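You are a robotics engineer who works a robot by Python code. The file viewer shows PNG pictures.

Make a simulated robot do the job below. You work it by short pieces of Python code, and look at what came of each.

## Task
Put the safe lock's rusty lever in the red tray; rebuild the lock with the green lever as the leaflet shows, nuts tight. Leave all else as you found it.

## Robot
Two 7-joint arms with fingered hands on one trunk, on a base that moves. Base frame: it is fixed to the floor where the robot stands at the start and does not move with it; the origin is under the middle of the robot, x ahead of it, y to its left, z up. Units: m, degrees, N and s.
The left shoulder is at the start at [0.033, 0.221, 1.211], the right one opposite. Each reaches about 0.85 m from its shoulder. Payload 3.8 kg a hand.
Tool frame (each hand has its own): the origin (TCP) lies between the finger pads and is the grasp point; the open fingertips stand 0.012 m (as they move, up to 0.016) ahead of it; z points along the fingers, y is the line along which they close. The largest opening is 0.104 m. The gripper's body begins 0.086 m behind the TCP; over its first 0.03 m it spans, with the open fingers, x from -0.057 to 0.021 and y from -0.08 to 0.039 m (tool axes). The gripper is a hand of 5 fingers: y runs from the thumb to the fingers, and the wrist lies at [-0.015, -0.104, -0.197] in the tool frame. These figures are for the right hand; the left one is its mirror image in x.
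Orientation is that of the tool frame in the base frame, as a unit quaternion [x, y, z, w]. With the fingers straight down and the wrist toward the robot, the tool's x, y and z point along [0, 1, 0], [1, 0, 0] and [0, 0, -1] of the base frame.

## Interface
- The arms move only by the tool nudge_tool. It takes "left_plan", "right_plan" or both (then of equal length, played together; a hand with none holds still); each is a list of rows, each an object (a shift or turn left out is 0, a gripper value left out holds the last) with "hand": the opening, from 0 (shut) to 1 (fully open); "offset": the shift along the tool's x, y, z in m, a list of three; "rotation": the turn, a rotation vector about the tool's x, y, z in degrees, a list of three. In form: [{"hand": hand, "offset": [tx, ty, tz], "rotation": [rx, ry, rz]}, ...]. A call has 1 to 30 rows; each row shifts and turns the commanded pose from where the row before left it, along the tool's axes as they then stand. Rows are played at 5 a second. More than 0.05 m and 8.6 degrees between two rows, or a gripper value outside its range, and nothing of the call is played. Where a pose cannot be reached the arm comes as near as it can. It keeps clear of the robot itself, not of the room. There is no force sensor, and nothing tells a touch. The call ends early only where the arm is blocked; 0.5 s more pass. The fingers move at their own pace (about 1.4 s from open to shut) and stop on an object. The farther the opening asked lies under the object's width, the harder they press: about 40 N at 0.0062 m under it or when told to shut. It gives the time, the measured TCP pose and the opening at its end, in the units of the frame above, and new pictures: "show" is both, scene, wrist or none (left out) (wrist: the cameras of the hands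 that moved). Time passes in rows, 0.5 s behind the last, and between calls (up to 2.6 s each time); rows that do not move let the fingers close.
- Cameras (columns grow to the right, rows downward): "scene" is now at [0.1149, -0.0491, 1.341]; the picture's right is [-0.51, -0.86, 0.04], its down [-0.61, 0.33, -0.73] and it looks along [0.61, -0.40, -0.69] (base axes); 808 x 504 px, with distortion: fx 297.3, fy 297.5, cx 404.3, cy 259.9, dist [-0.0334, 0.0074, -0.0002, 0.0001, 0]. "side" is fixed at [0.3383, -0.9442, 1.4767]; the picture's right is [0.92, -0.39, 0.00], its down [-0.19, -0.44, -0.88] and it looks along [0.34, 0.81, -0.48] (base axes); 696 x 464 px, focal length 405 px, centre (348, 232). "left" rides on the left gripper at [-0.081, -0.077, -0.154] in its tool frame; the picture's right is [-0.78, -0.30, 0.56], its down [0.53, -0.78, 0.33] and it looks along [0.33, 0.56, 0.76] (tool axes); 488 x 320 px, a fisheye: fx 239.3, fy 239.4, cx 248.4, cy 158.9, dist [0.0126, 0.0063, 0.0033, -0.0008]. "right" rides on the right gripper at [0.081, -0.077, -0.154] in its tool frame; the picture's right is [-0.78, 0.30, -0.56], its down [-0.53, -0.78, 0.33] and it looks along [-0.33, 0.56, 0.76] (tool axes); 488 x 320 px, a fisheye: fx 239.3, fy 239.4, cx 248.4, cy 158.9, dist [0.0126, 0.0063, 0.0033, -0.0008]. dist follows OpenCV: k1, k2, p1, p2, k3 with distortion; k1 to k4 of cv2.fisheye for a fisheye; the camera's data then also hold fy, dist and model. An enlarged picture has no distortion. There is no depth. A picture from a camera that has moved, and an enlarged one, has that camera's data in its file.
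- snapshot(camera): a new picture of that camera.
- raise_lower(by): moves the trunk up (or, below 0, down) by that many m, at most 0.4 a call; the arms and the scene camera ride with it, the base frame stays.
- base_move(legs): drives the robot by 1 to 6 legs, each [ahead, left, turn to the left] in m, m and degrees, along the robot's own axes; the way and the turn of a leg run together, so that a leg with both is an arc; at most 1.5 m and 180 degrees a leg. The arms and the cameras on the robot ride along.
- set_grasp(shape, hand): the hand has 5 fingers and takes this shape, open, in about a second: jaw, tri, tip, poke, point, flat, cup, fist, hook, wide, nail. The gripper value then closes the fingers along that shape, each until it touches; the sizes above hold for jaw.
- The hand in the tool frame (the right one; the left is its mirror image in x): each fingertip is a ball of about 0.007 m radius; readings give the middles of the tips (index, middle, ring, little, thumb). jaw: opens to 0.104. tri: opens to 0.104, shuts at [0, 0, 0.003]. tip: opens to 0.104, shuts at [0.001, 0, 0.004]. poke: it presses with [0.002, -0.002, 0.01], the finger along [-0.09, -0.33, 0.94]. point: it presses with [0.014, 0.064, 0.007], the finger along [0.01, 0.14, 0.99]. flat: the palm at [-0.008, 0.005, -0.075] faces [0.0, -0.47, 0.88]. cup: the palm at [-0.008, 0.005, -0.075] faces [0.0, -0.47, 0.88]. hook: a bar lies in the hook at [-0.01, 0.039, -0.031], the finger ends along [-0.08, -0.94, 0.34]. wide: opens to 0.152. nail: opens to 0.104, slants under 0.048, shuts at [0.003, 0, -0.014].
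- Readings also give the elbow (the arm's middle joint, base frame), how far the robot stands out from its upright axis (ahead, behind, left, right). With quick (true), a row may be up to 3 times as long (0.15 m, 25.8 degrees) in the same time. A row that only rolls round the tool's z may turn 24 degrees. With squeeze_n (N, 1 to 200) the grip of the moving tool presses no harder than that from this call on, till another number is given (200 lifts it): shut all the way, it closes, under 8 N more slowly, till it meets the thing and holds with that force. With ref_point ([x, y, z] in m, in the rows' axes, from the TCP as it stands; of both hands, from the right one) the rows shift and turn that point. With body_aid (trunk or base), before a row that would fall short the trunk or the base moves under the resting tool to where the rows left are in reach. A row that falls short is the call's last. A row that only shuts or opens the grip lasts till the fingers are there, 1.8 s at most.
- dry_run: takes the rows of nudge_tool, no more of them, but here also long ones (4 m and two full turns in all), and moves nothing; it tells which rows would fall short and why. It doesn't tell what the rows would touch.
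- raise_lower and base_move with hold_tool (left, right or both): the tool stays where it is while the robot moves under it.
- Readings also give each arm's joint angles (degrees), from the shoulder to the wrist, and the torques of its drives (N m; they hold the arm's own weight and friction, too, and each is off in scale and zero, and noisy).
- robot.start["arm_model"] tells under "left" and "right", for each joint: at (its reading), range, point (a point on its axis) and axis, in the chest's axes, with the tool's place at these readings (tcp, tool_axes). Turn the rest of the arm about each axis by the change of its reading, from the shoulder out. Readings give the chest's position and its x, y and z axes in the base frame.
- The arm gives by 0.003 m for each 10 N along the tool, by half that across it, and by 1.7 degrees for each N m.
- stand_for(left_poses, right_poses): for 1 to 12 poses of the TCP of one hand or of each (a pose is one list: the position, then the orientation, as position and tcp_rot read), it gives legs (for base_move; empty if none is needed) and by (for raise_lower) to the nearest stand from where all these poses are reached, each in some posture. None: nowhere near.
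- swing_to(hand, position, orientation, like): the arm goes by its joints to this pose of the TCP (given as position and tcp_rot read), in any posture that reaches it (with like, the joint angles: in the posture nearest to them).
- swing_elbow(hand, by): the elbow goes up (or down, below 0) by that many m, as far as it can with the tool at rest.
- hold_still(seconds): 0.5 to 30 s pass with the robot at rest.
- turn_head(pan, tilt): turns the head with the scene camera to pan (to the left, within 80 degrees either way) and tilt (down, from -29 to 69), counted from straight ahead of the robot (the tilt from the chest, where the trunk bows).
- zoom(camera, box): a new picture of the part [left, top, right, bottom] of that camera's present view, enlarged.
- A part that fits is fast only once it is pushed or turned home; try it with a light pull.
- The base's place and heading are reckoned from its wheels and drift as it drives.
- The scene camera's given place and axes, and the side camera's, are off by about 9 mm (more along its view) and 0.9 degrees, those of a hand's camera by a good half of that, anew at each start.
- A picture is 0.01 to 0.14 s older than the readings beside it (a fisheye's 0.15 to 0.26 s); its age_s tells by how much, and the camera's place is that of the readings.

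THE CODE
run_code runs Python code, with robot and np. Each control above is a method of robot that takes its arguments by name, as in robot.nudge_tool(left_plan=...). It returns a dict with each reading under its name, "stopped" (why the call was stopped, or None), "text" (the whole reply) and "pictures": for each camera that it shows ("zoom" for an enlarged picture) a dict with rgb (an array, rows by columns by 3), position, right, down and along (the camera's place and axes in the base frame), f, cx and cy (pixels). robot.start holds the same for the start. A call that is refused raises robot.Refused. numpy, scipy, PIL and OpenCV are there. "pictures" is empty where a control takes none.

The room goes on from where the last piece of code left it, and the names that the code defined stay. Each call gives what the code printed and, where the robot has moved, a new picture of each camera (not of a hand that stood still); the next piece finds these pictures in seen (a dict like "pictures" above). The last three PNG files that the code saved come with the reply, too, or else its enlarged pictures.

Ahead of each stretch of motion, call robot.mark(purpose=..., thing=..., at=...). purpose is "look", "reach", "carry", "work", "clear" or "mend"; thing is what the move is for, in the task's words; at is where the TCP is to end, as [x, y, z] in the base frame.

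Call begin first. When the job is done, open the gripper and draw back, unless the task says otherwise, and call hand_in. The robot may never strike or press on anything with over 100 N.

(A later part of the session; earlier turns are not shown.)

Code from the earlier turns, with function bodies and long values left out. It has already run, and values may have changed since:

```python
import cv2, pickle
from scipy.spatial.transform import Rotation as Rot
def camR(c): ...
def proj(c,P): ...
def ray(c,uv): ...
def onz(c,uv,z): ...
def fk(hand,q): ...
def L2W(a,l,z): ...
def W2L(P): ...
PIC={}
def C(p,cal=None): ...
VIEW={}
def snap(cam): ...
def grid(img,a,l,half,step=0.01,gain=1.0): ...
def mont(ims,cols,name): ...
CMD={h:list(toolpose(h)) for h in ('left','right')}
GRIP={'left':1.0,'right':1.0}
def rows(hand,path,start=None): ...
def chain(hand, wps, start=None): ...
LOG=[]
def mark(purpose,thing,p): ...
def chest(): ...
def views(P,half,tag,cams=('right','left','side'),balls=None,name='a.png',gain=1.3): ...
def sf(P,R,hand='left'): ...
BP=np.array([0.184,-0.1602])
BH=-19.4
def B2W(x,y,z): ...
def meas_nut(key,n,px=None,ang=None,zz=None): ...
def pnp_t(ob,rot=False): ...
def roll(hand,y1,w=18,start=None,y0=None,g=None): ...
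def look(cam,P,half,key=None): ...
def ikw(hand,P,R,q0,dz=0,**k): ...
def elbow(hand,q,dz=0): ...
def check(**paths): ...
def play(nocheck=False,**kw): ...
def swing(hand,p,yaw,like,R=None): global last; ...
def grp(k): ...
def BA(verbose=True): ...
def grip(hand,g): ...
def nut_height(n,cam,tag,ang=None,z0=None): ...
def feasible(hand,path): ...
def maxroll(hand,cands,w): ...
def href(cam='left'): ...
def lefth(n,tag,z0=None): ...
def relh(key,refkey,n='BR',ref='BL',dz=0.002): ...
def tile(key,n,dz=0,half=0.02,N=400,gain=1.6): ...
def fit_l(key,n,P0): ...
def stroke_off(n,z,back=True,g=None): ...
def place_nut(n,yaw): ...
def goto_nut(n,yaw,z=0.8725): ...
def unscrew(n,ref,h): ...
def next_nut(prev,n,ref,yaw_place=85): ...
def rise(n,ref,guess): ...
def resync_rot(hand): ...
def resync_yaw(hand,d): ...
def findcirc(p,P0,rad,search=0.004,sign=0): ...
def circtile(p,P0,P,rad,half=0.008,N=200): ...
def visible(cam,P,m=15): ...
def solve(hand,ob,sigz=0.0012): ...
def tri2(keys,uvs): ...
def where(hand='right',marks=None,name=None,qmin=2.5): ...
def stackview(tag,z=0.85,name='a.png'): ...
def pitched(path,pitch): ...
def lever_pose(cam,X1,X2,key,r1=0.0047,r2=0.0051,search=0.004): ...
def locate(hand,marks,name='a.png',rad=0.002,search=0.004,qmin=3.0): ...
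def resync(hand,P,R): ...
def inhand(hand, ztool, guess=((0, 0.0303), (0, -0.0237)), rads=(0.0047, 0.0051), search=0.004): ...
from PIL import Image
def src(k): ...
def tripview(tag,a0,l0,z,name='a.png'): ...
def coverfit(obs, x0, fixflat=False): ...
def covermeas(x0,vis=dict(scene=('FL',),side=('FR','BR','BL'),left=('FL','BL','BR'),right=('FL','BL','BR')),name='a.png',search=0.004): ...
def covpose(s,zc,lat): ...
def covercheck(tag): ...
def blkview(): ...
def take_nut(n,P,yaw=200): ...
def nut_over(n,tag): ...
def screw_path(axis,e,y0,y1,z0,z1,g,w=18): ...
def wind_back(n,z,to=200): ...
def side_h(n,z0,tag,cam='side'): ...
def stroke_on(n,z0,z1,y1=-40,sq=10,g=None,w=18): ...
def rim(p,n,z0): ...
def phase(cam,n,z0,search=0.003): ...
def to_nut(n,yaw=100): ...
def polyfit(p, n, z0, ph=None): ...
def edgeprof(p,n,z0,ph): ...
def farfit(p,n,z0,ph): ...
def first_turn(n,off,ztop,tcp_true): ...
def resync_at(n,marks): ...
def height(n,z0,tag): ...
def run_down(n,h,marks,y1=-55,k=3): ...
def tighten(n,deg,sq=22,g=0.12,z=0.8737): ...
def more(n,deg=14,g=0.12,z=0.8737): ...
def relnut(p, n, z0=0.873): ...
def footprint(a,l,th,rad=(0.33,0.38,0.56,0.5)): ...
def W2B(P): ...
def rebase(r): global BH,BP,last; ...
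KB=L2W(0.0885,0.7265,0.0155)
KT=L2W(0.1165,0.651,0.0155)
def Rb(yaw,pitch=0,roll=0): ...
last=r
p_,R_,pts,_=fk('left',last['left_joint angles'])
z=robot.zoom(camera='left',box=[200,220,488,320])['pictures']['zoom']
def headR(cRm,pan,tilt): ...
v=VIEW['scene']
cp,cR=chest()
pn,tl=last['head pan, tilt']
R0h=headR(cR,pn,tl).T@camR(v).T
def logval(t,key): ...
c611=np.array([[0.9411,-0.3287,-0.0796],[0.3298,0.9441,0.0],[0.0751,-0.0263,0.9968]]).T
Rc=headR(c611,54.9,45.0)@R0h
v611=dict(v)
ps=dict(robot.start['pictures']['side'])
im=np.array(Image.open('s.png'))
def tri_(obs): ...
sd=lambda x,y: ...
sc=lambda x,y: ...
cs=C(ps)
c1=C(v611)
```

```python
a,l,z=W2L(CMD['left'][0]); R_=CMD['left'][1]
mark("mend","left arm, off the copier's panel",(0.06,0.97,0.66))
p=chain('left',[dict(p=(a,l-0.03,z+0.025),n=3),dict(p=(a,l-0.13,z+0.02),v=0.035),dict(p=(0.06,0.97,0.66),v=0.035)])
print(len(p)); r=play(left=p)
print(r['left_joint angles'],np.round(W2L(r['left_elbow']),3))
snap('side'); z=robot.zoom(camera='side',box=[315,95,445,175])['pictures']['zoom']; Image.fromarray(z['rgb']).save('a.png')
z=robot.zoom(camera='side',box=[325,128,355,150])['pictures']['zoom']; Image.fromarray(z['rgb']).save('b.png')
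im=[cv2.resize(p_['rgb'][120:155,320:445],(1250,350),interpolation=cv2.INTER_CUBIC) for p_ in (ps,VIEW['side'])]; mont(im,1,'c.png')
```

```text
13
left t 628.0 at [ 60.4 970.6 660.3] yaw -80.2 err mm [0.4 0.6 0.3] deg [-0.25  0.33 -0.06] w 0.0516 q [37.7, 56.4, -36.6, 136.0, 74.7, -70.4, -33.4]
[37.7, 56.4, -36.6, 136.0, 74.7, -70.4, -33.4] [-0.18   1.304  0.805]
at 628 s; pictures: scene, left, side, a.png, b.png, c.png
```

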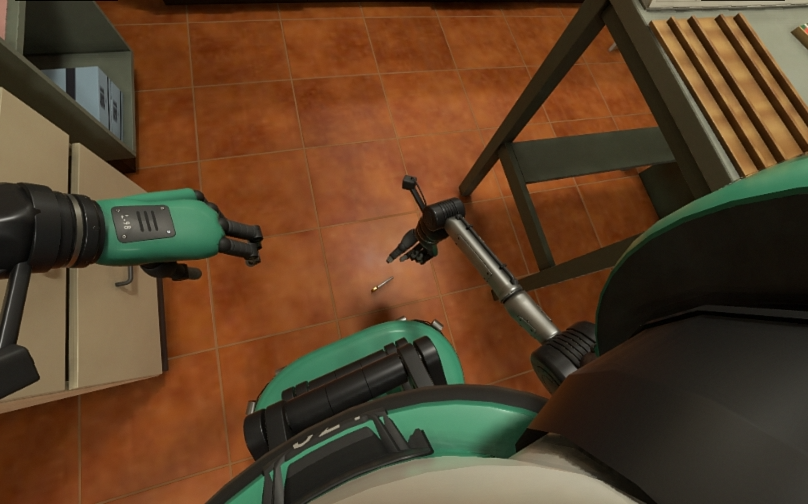

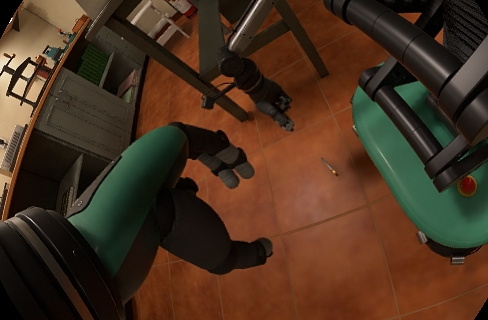

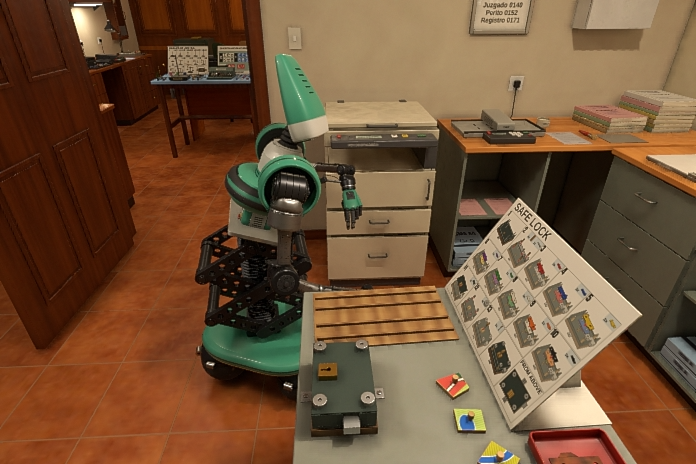

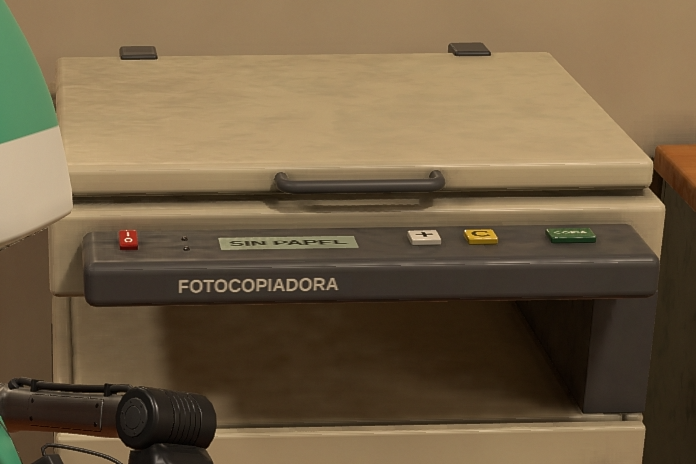

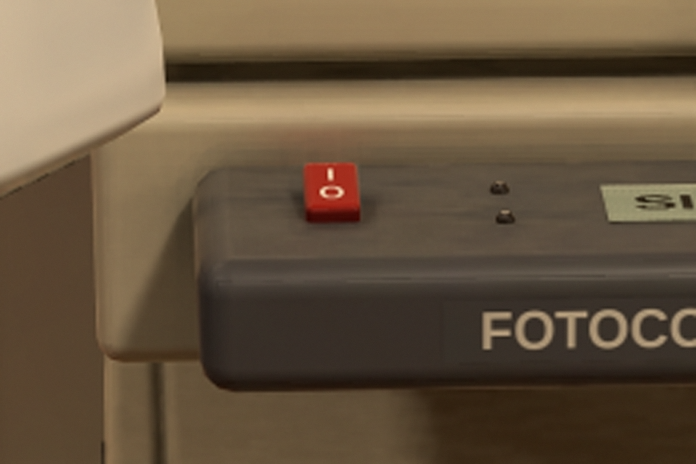

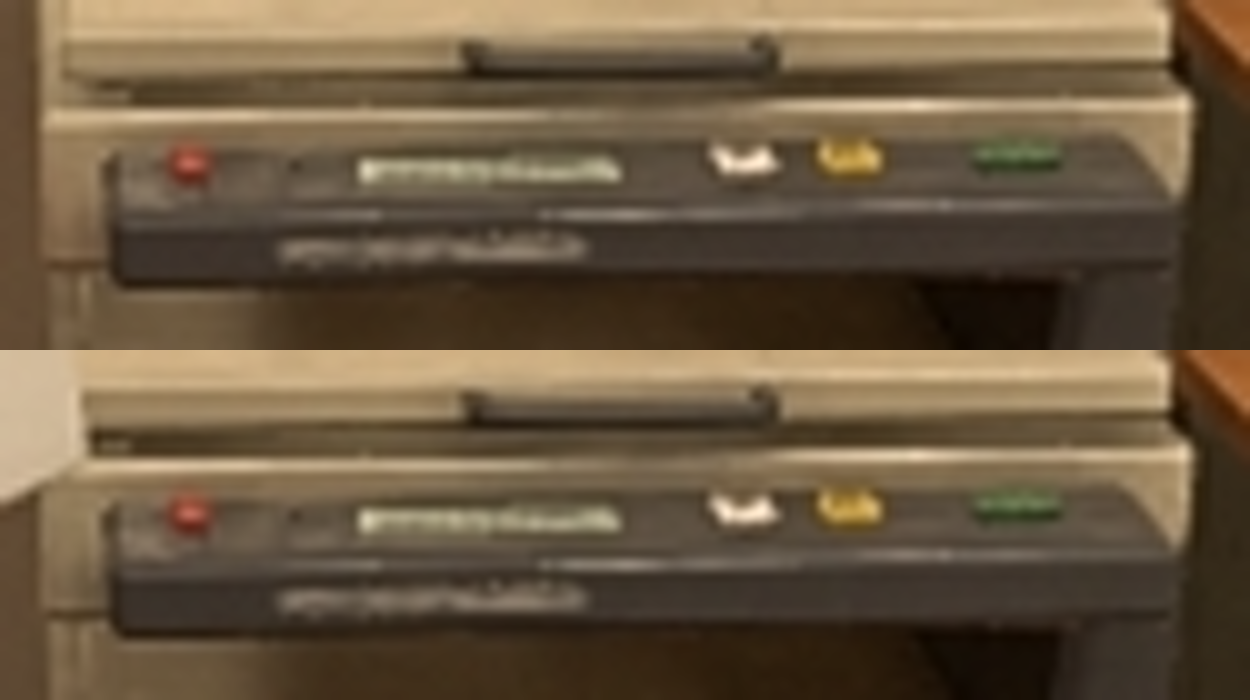

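```python
mark("mend","left arm, clear of the copier",(0.07,0.96,0.44))
r=play(left=chain('left',[dict(p=(0.07,0.96,0.44),v=0.04)]))
def armpts(hand):
    cp,cR=chest(); p_,R_,pts,_=fk(hand,last[hand+'_joint angles']); return np.array([W2L(cp+cR@x) for x in (pts[1],pts[3],pts[5],pts[6],p_)])
print(np.round(armpts('left'),3)); print(np.round(armpts('right'),3))
```

```text
left t 629.8 at [ 67.6 957.7 439.9] yaw -80.2 err mm [-2.4 -2.3 -0.1] deg [-0.19  0.33 -0.07] w 0.0516 q [29.1, 41.9, -50.7, 103.7, 62.9, -51.0, -56.3]
[[-0.21   1.061  0.97 ]
 [-0.191  1.244  0.742]
 [ 0.064  1.063  0.638]
 [ 0.07   1.031  0.594]
 [ 0.069  0.96   0.44 ]]
[[-0.137  0.624  0.97 ]
 [-0.174  0.553  0.688]
 [ 0.119  0.62   0.552]
 [ 0.115  0.627  0.498]
 [ 0.107  0.686  0.339]]
at 630 s; pictures: scene, left, side
```

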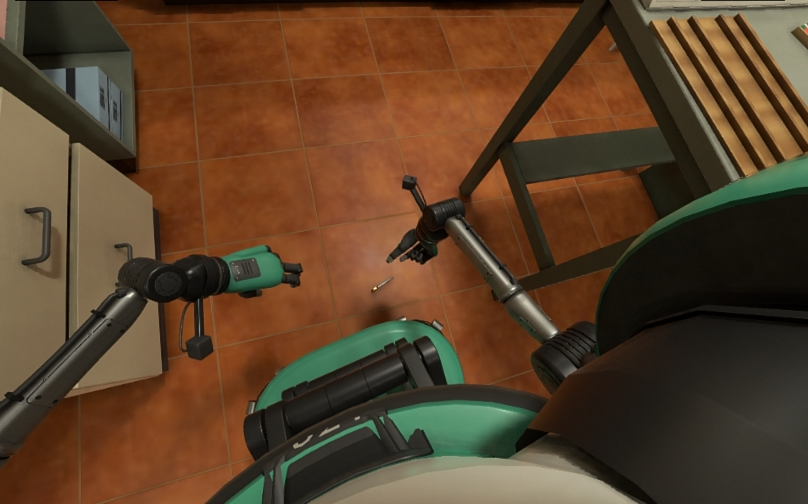

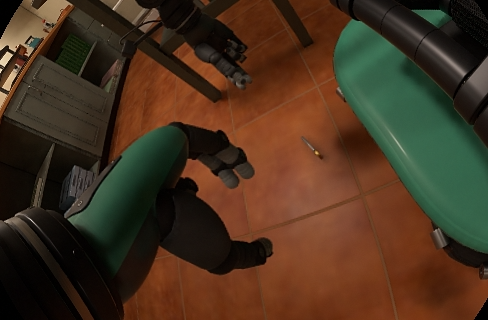

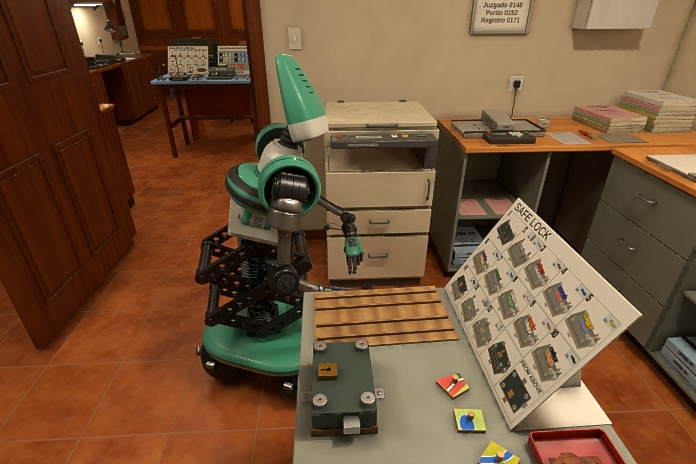

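```python
robot.mark(purpose="mend",thing="the key that fell to the floor",at=[float(KB[0]),float(KB[1]),0.06])
r=robot.raise_lower(by=-0.076); rebase(r)
cp,cR=chest(); print('chest',W2B(cp),'bow',np.degrees(np.arcsin(-cR[2,0])))
print(np.round([W2B(L2W(*x)) for x in armpts('right')],3))
def reach(hand,P,R):
    t=robot.dry_run(**{hand+'_plan':rows(hand,[(P,R,0.5)])})['text']; return 'every row is in reach' in t, t
def lowz(hand,x,y,R,lo=0.0,hi=0.2):
    for i in range(8):
        mid=(lo+hi)/2
        if reach(hand,B2W(x,y,mid),R)[0]: hi=mid
        else: lo=mid
    return round(hi,4)
for x,y in ((0.28,-0.2),(0.30,-0.16),(0.35,-0.16),(0.25,-0.28),(0.17,-0.33)):
    print(x,y,[lowz('right',x,y,Rb(yaw,p)) for yaw,p in ((-79,-28),(-79,-45),(11,-28),(11,-20))])
print(reach('right',B2W(0.28,-0.2,0.02),Rb(11,-28))[1][:500])
```

```text
t 631.3 robot [-0.285  0.823] heading 9.4 stopped None trunk [0.0, 0.456]
   left [0.373 0.077 0.366] [31.6, 46.7, -47.7, 114.7, 58.3, -51.7, -50.8] elbow [0.174 0.418 0.652]
   right [ 0.364 -0.2    0.265] [6.4, 3.1, 5.0, 98.9, 12.9, -78.0, 72.7] elbow [ 0.057 -0.243  0.592]
chest [ 0.1182 -0.001   0.8899] bow 30.857191085531785
[[ 0.153 -0.222  0.87 ]
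 [ 0.059 -0.24   0.592]
 [ 0.366 -0.268  0.478]
 [ 0.364 -0.26   0.423]
 [ 0.365 -0.2    0.265]]
0.28 -0.2 [0.0359, 0.0492, 0.0383, 0.0344]
0.3 -0.16 [0.0742, 0.0523, 0.0445, 0.0594]
0.35 -0.16 [0.0547, 0.0648, 0.0586, 0.0508]
0.25 -0.28 [0.0336, 0.0547, 0.0367, 0.0359]
0.17 -0.33 [0.0352, 0.0602, 0.0375, 0.0406]
right hand would fall short: row 1 (row 1: the arm is stretched; short by 0.025 m and 8.0 degrees; no clear posture reaches the last pose from here; with body_aid the robot looks for a place from which the rows are in reach)
right fingertips at the last pose, as now bent (base frame): [[0.803, 0.195, 0.0], [0.804, 0.177, 0.001], [0.801, 0.161, 0.069], [0.803, 0.15, 0.075], [0.755, 0.186, 0.027]]
at 631 s; pictures: scene, right, left, side
```

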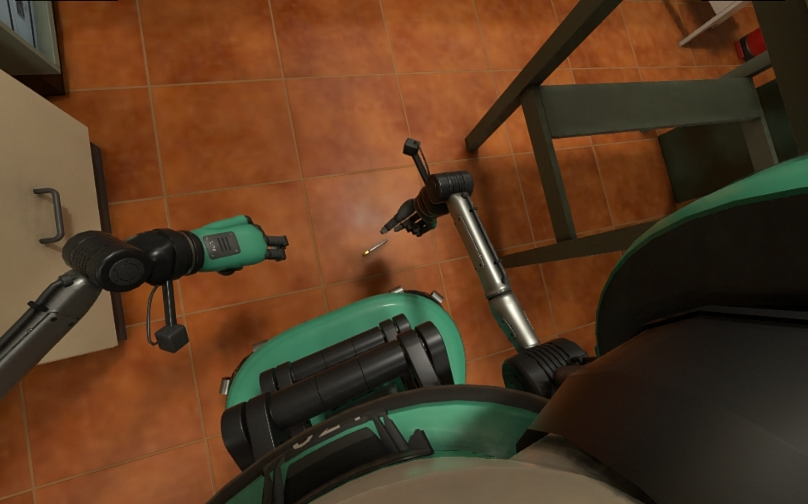

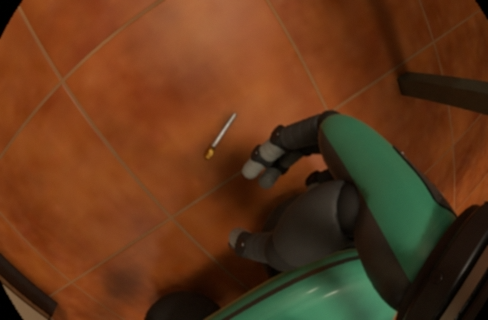

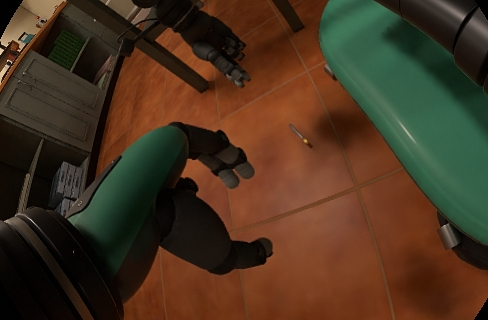

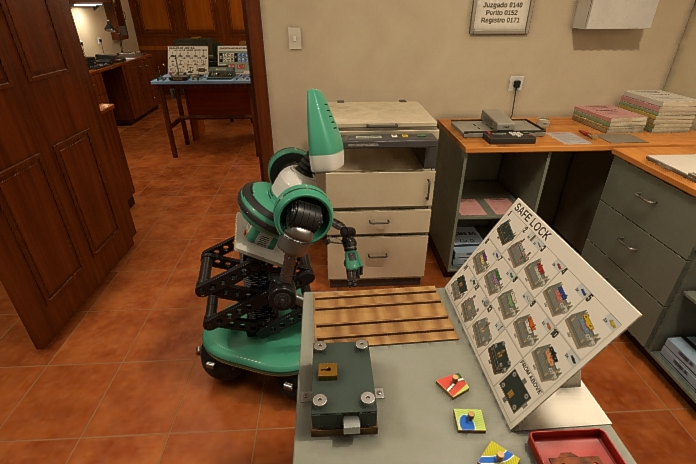

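```python
r=robot.set_grasp(shape='cup',hand='right'); last=r; LOG.append(r['text']); GRIP['right']=1.0
print(np.round(np.array(r['right_fingertips'])*1000,1),r['right_gripper_width'],r['right_shape'])
P,R=CMD['right']; T=P+np.array(r['right_fingertips'])@R.T; Xf=T[:2].mean(0)
views(Xf+[0,0,0.03],0.08,'cup1',cams=('right','left','scene'),gain=1.5)
```

```text
[[ 19.6  96.1 -23.7]
 [ -8.9 106.  -18.9]
 [-38.2  93.2 -20.6]
 [-64.6  72.2 -34.3]
 [ 55.2  37.  -33.9]] 0.0495 cup
at 632 s; pictures: scene, right, side, a.png
```

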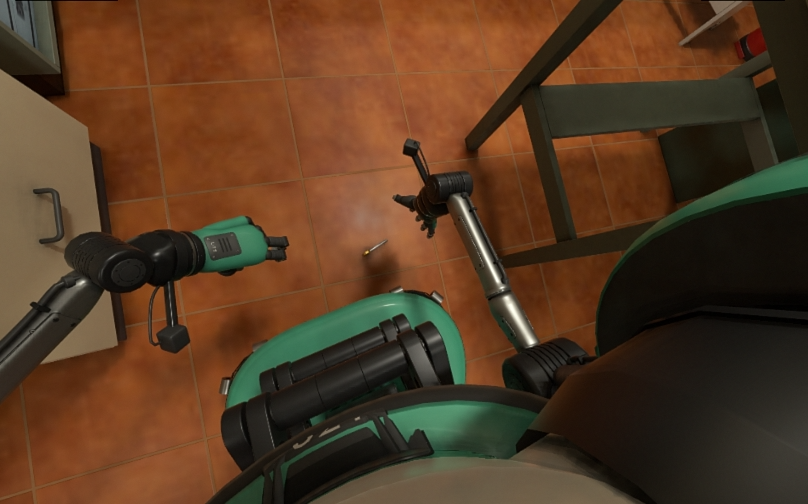

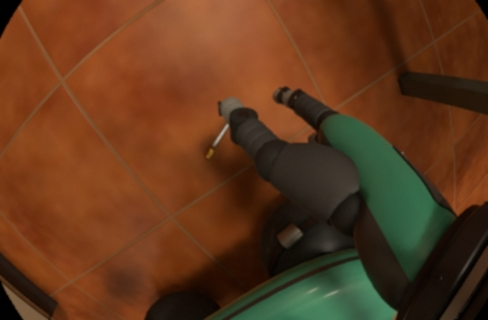

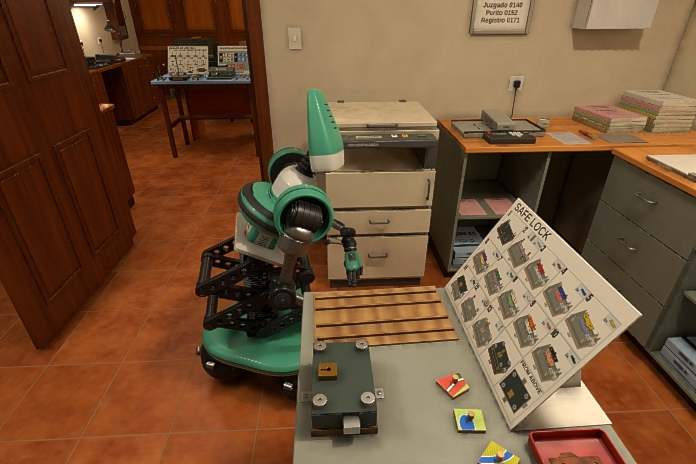

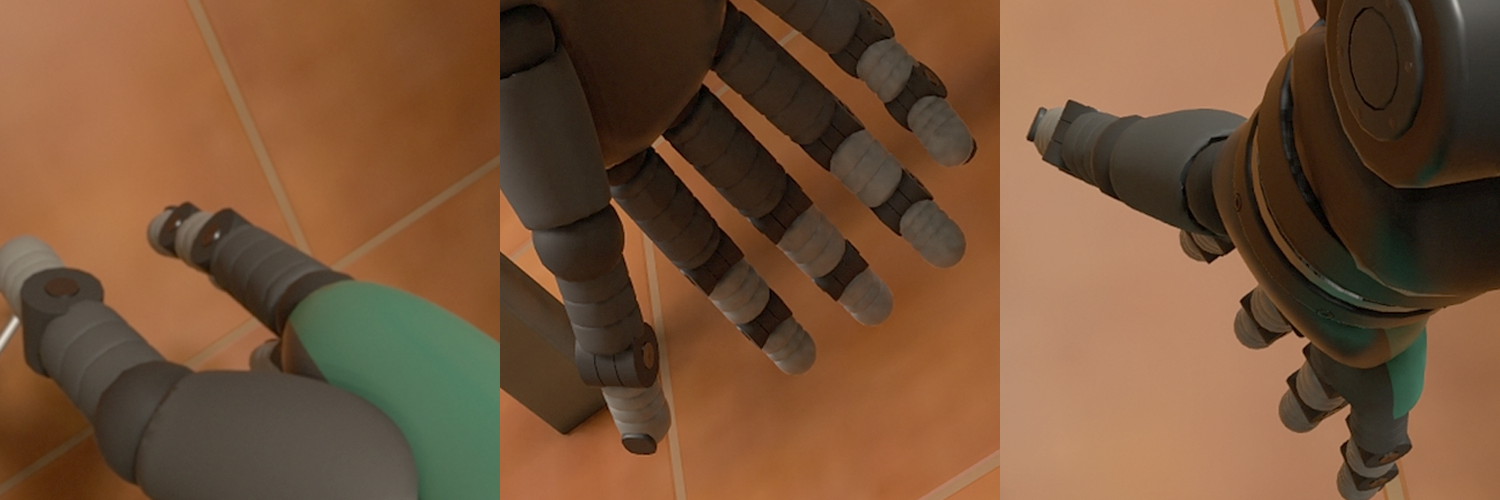

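```python
CUP={1.0:np.array(last['right_fingertips'])}
for g in (0.7,0.35):
    r=play(right=grip('right',g),quiet=True,squeeze_n=10); CUP[g]=np.array(r['right_fingertips']); print(g,np.round(CUP[g]*1000,1).tolist(),r['right_gripper_width'])
P,R=CMD['right']; T=P+CUP[0.35]@R.T; Xf=T[:2].mean(0)
views(Xf+[0,0,0.03],0.08,'cup2',cams=('right','left','scene'),gain=1.5)
```

```text
0.7 [[18.1, 90.9, -19.2], [-9.2, 101.8, -12.8], [-38.3, 92.2, -17.5], [-62.8, 70.1, -31.3], [52.4, 39.9, -35.3]] 0.0434
0.35 [[17.1, 78.9, -8.3], [-8.3, 87.9, -2.4], [-35.6, 78.5, -7.8], [-59.5, 60.7, -23.5], [54.2, 40.2, -34.5]] 0.0225
at 635 s; pictures: scene, right, side, a.png
```

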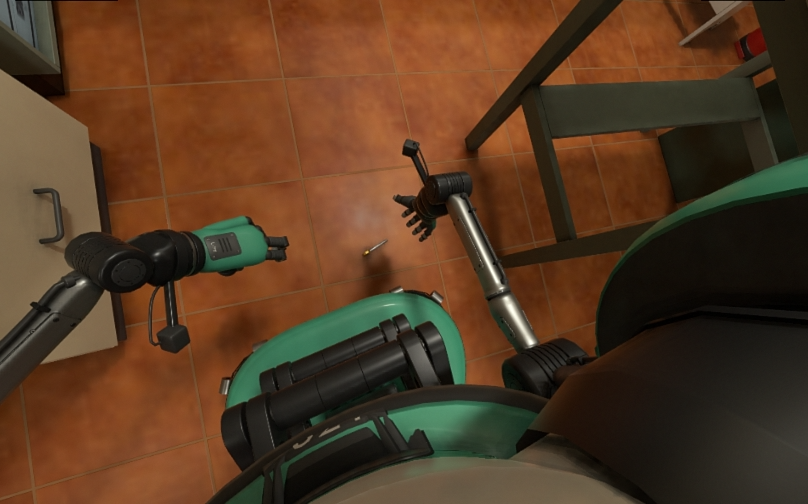

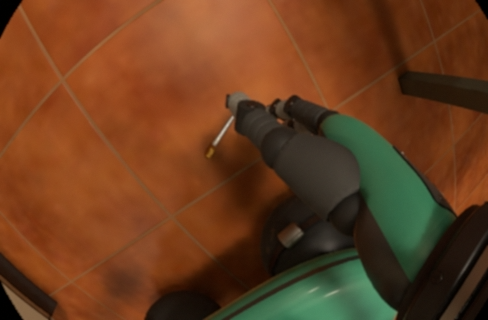

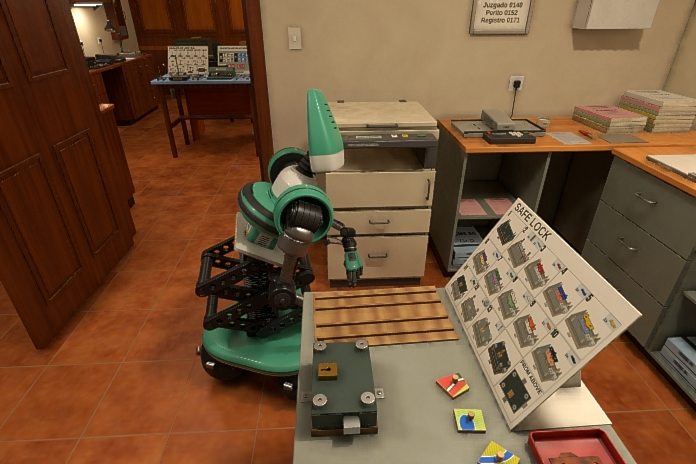

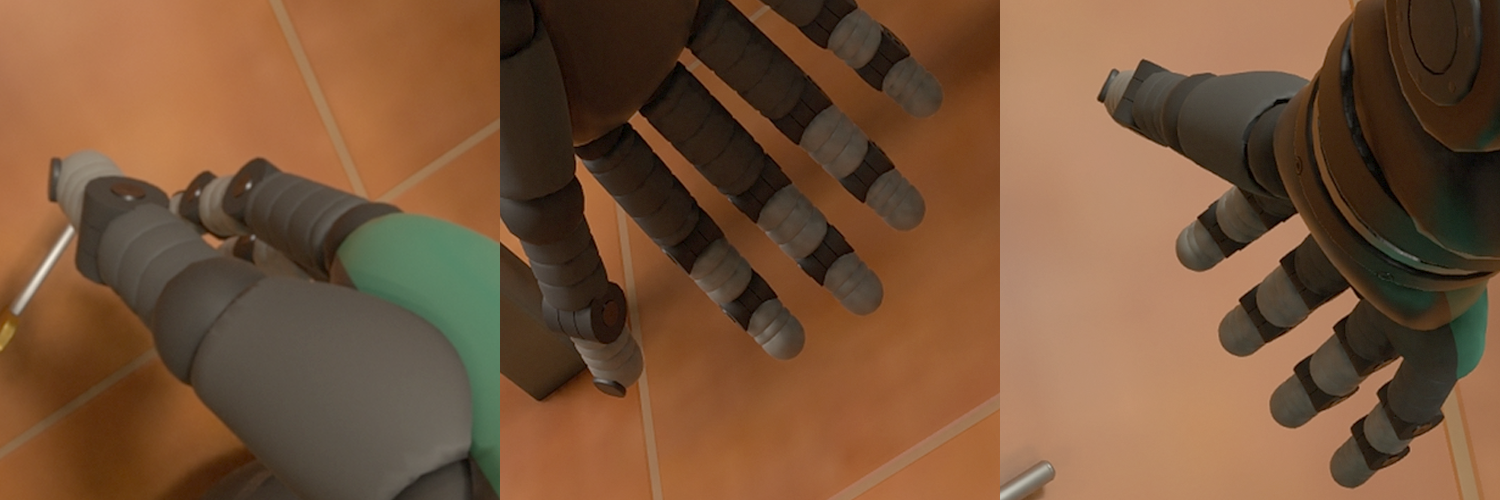

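```python
ims=[]
for cam in ('scene','left','right'):
    snap(cam); z=look(cam,(KB+KT)/2,0.075,'kf_'+cam); im=z['rgb']; print(cam,im.shape,np.round(W2B(C(z)['position']),3),z['f'])
    Image.fromarray(np.clip(255*(im/255.)**0.75,0,255).astype(np.uint8)).resize((im.shape[1]*2,im.shape[0]*2),Image.BICUBIC).save(cam[0]+'.png')
```

```text
scene (507, 808, 3) [ 0.263 -0.031  0.936] 3201.2
left (488, 488, 3) [0.282 0.152 0.521] 1820.5
right (488, 488, 3) [ 0.456 -0.232  0.414] 1273.3
at 635 s; pictures: s.png, l.png, r.png
```

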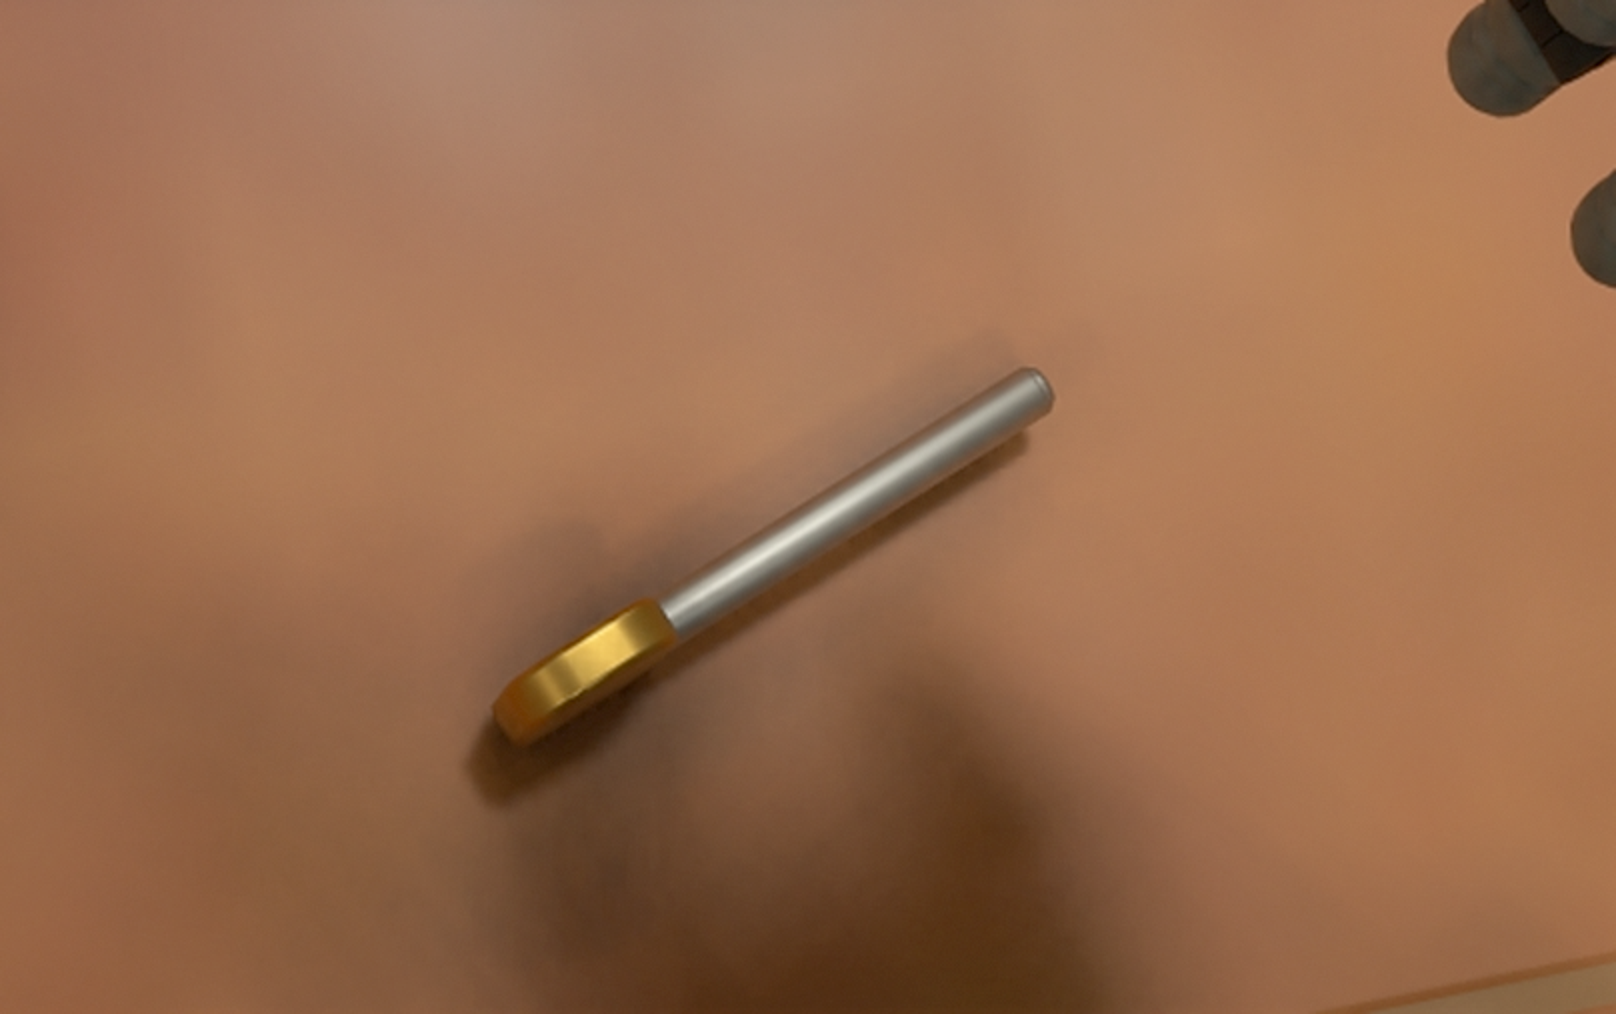

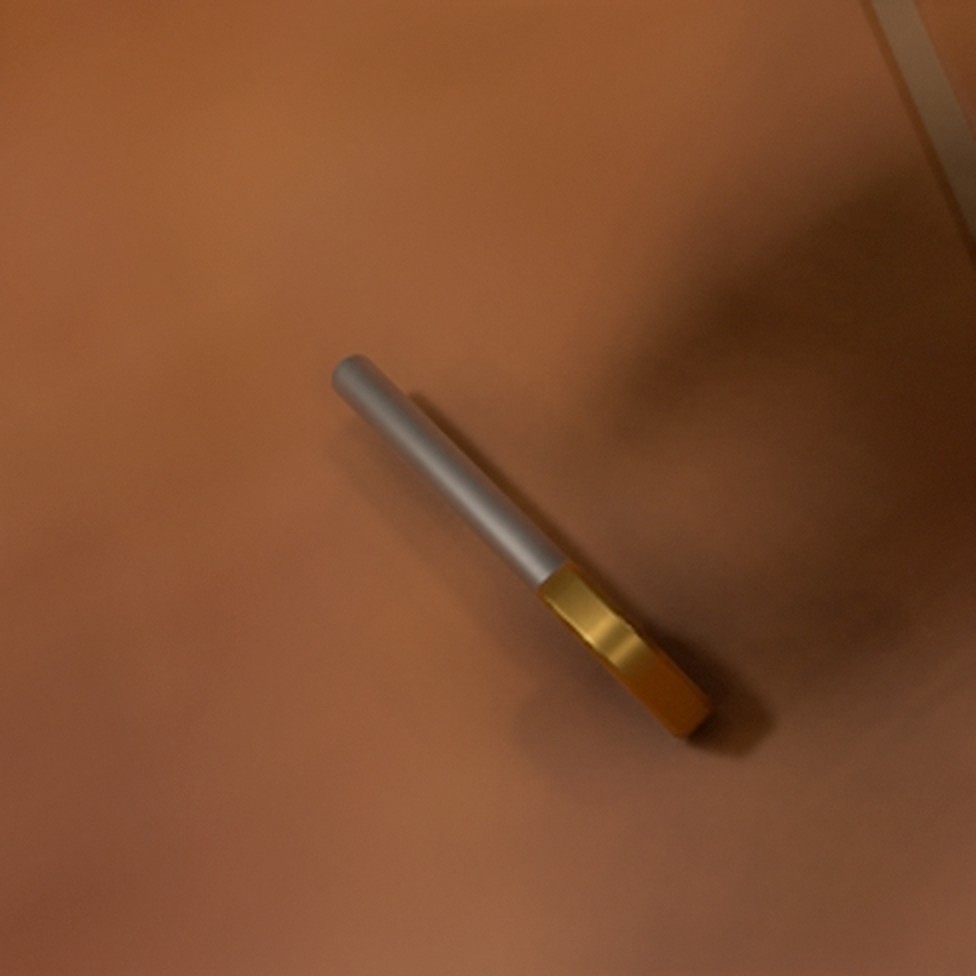

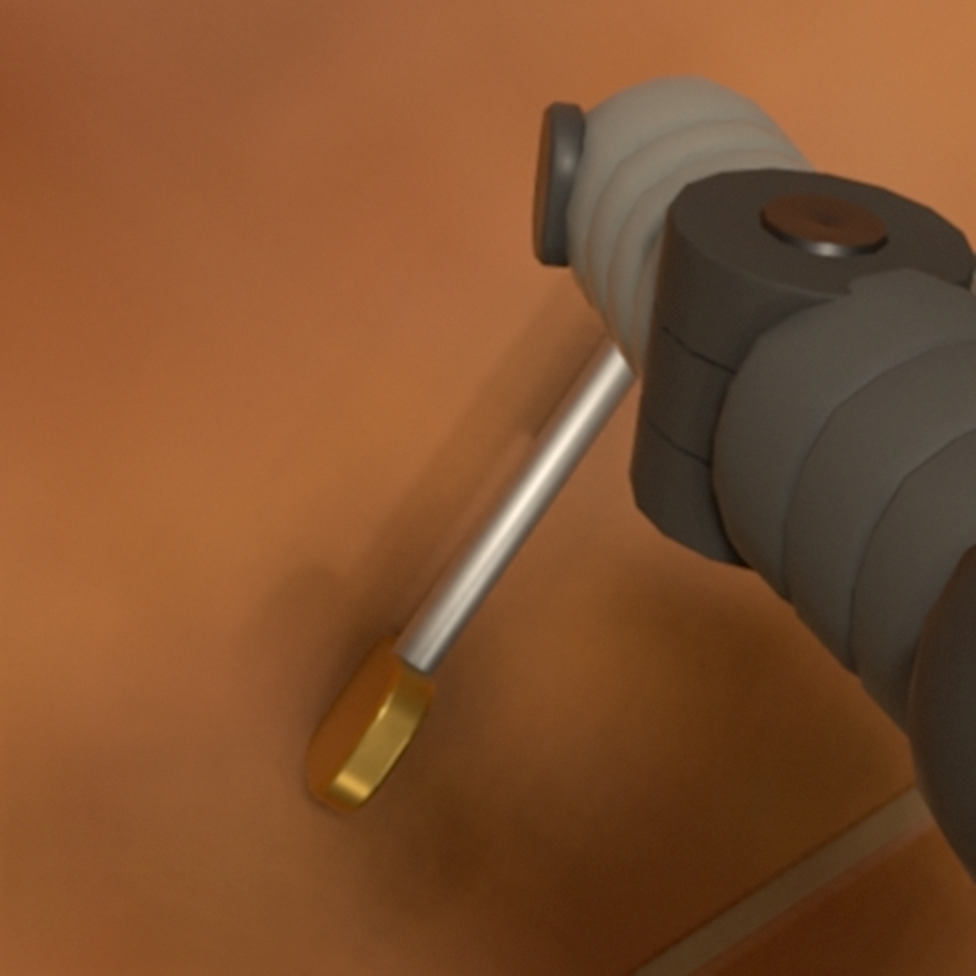

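```python
h2=lambda x,y:(x/2-0.25,y/2-0.25)
cS,cL,cRt=[C(PIC['kf_'+k]) for k in ('scene','left','right')]
for nm,c,uv,z in (('scene tip',cS,(1039,387),.0155),('scene neck',cS,(668,622),.0155),('scene bowend',cS,(507,727),.0155),('scene bowtop',cS,(592,658),.031),('left tip',cL,(353,376),.0155),('left neck',cL,(553,575),.0155),('left bowtop',cL,(592,617),.031),('right neck',cRt,(418,660),.0155),('right bowtop',cRt,(384,745),.031),('right shank',cRt,(622,360),.0155)):
    print(nm,np.round(W2B(onz(c,h2(*uv),z))*1000,1))
X,e=tri_([(cS,h2(592,658)),(cL,h2(592,617)),(cRt,h2(384,745))]); print('bow top',np.round(W2B(X)*1000,1),e)
X,e=tri_([(cS,h2(1039,387)),(cL,h2(353,376))]); print('tip',np.round(W2B(X)*1000,1),e)
X,e=tri_([(cS,h2(668,622)),(cRt,h2(418,660))]); print('neck',np.round(W2B(X)*1000,1),e)
def lowtip(x,y,yaw,pitch,roll=0,tip=(0.004,0.075,0.004),hand='right'):
    R=Rb(yaw,pitch,roll); lo,hi=-0.03,0.06
    for i in range(7):
        mid=(lo+hi)/2
        if reach(hand,B2W(x,y,mid)-R@np.array(tip),R)[0]: hi=mid
        else: lo=mid
    return round(hi*1000,1)
for x,y in ((0.354,-0.158),(0.32,-0.18),(0.30,-0.21)):
    print(x,y,[(p,lowtip(x,y,-79,p)) for p in (-20,-30,-40,-50)])
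```

```text
scene tip [ 366.  -235.1   15.5]
scene neck [ 351.7 -171.2   15.5]
scene bowend [ 345.3 -144.    15.5]
scene bowtop [ 349.  -156.8   31. ]
left tip [ 366.2 -232.1   15.5]
left neck [ 353.4 -175.8   15.5]
left bowtop [ 349.2 -155.4   31. ]
right neck [ 352.3 -169.    15.5]
right bowtop [ 350.  -158.1   31. ]
right shank [ 365.6 -226.    15.5]
bow top [ 349.4 -157.3   28. ] [0.3, 0.9, 0.8]
tip [ 366.8 -236.4   10. ] [0.8, 0.7]
neck [ 352.2 -170.1   17.6] [3.5, 3.2]
0.354 -0.158 [(-20, 60.0), (-30, 19.9), (-40, 9.4), (-50, 10.8)]
0.32 -0.18 [(-20, 60.0), (-30, 60.0), (-40, -1.9), (-50, 0.9)]
0.3 -0.21 [(-20, 60.0), (-30, 60.0), (-40, -8.2), (-50, -3.3)]
at 635 s; pictures: scene, side
```

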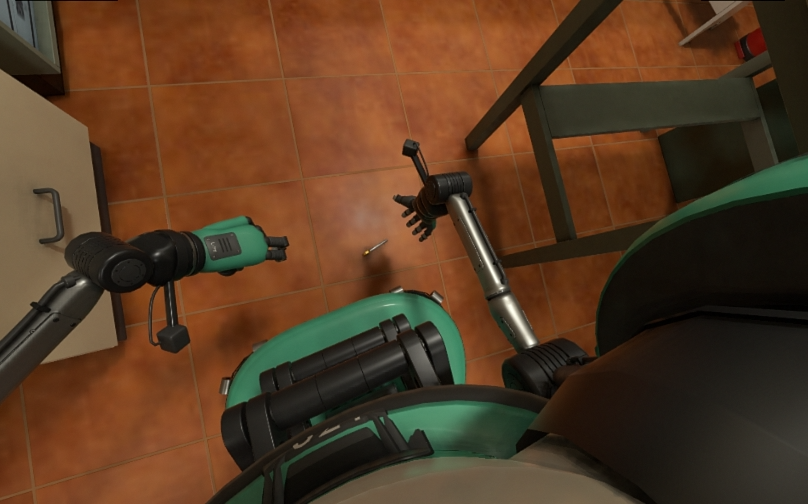

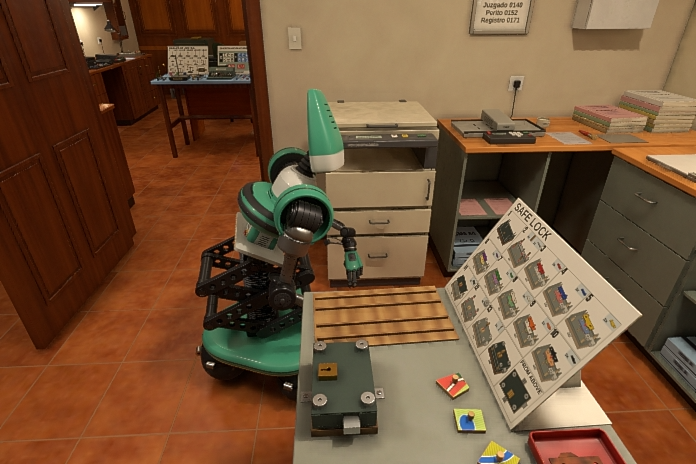

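```python
for x,y in ((0.33,-0.157),(0.32,-0.157),(0.31,-0.157),(0.31,-0.18),(0.30,-0.18)):
    print(x,y,[(p,lowtip(x,y,-77,p)) for p in (-38,-42,-46)],[reach('right',B2W(x,y,z)-Rb(-77,-42)@np.array([0.004,0.075,0.004]),Rb(-77,-42))[0] for z in (0.15,0.1,0.06,0.03,0.01)])
```

```text
0.33 -0.157 [(-38, 3.8), (-42, 1.6), (-46, 2.3)] [True, True, True, True, True]
0.32 -0.157 [(-38, 37.5), (-42, -0.5), (-46, -0.5)] [True, True, True, True, True]
0.31 -0.157 [(-38, 60.0), (-42, 31.2), (-46, -2.6)] [True, True, True, False, False]
0.31 -0.18 [(-38, 30.5), (-42, -4.7), (-46, -4.0)] [True, True, True, True, True]
0.3 -0.18 [(-38, 60.0), (-42, -6.1), (-46, -5.4)] [True, True, True, True, True]
at 635 s; pictures: scene, side
```

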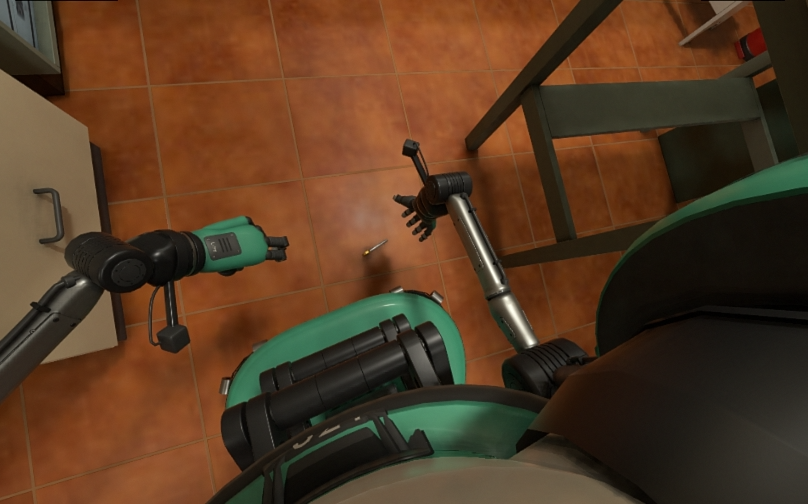

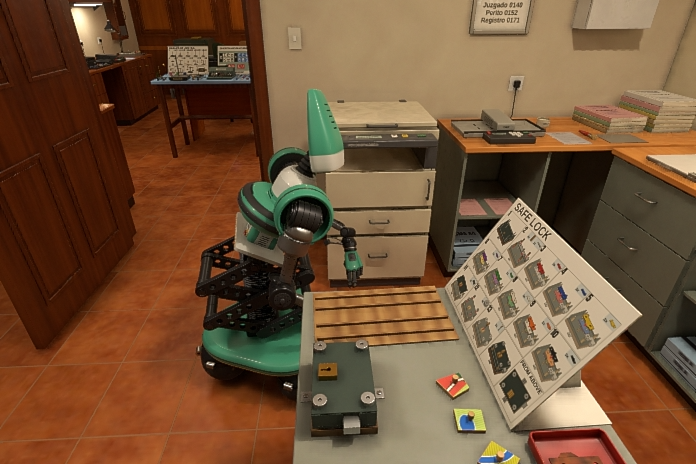

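```python
KBW=B2W(0.3492,-0.1573,0.0155); KTW=B2W(0.366,-0.2351,0.0155)
r=robot.base_move(legs=[[0.01,0,6.5]]); rebase(r); print(W2B(KBW),W2B(KTW))
def keyortho(cam,z=0.0155,half=0.06,N=900):
    snap(cam); m=(KBW+KTW)/2; p=look(cam,m,0.075,'kf2_'+cam); b=W2B(m); h=np.radians(BH)
    c=C(p); s=np.linspace(half,-half,N); Xb,Yb=np.meshgrid(b[0]+s,b[1]+s,indexing='ij')
    Pw=np.stack([BP[0]+Xb*np.cos(h)-Yb*np.sin(h),BP[1]+Xb*np.sin(h)+Yb*np.cos(h),0*Xb+z],-1).reshape(-1,3)
    uv=proj(c,Pw).astype(np.float32).reshape(N,N,2); im=cv2.remap(p['rgb'],uv[...,0],uv[...,1],cv2.INTER_CUBIC)
    return grid(im,b[0],b[1],half,0.005,gain=1.3)
mont([keyortho('scene')[300:600],keyortho('left')[300:600],keyortho('right')[300:600]],1,'a.png')
```

```text
t 636.5 robot [-0.28   0.825] heading 16.1 stopped None trunk [0.0, 0.457]
   left [0.376 0.075 0.364] [31.4, 46.6, -47.8, 114.5, 58.1, -51.4, -50.9] elbow [0.176 0.419 0.655]
   right [ 0.368 -0.2    0.261] [6.4, 3.1, 4.8, 98.6, 12.9, -77.9, 72.7] elbow [ 0.064 -0.238  0.594]
[ 0.3224 -0.1978  0.0155] [ 0.33   -0.2771  0.0155]
at 636 s; pictures: scene, right, left, side, a.png
```

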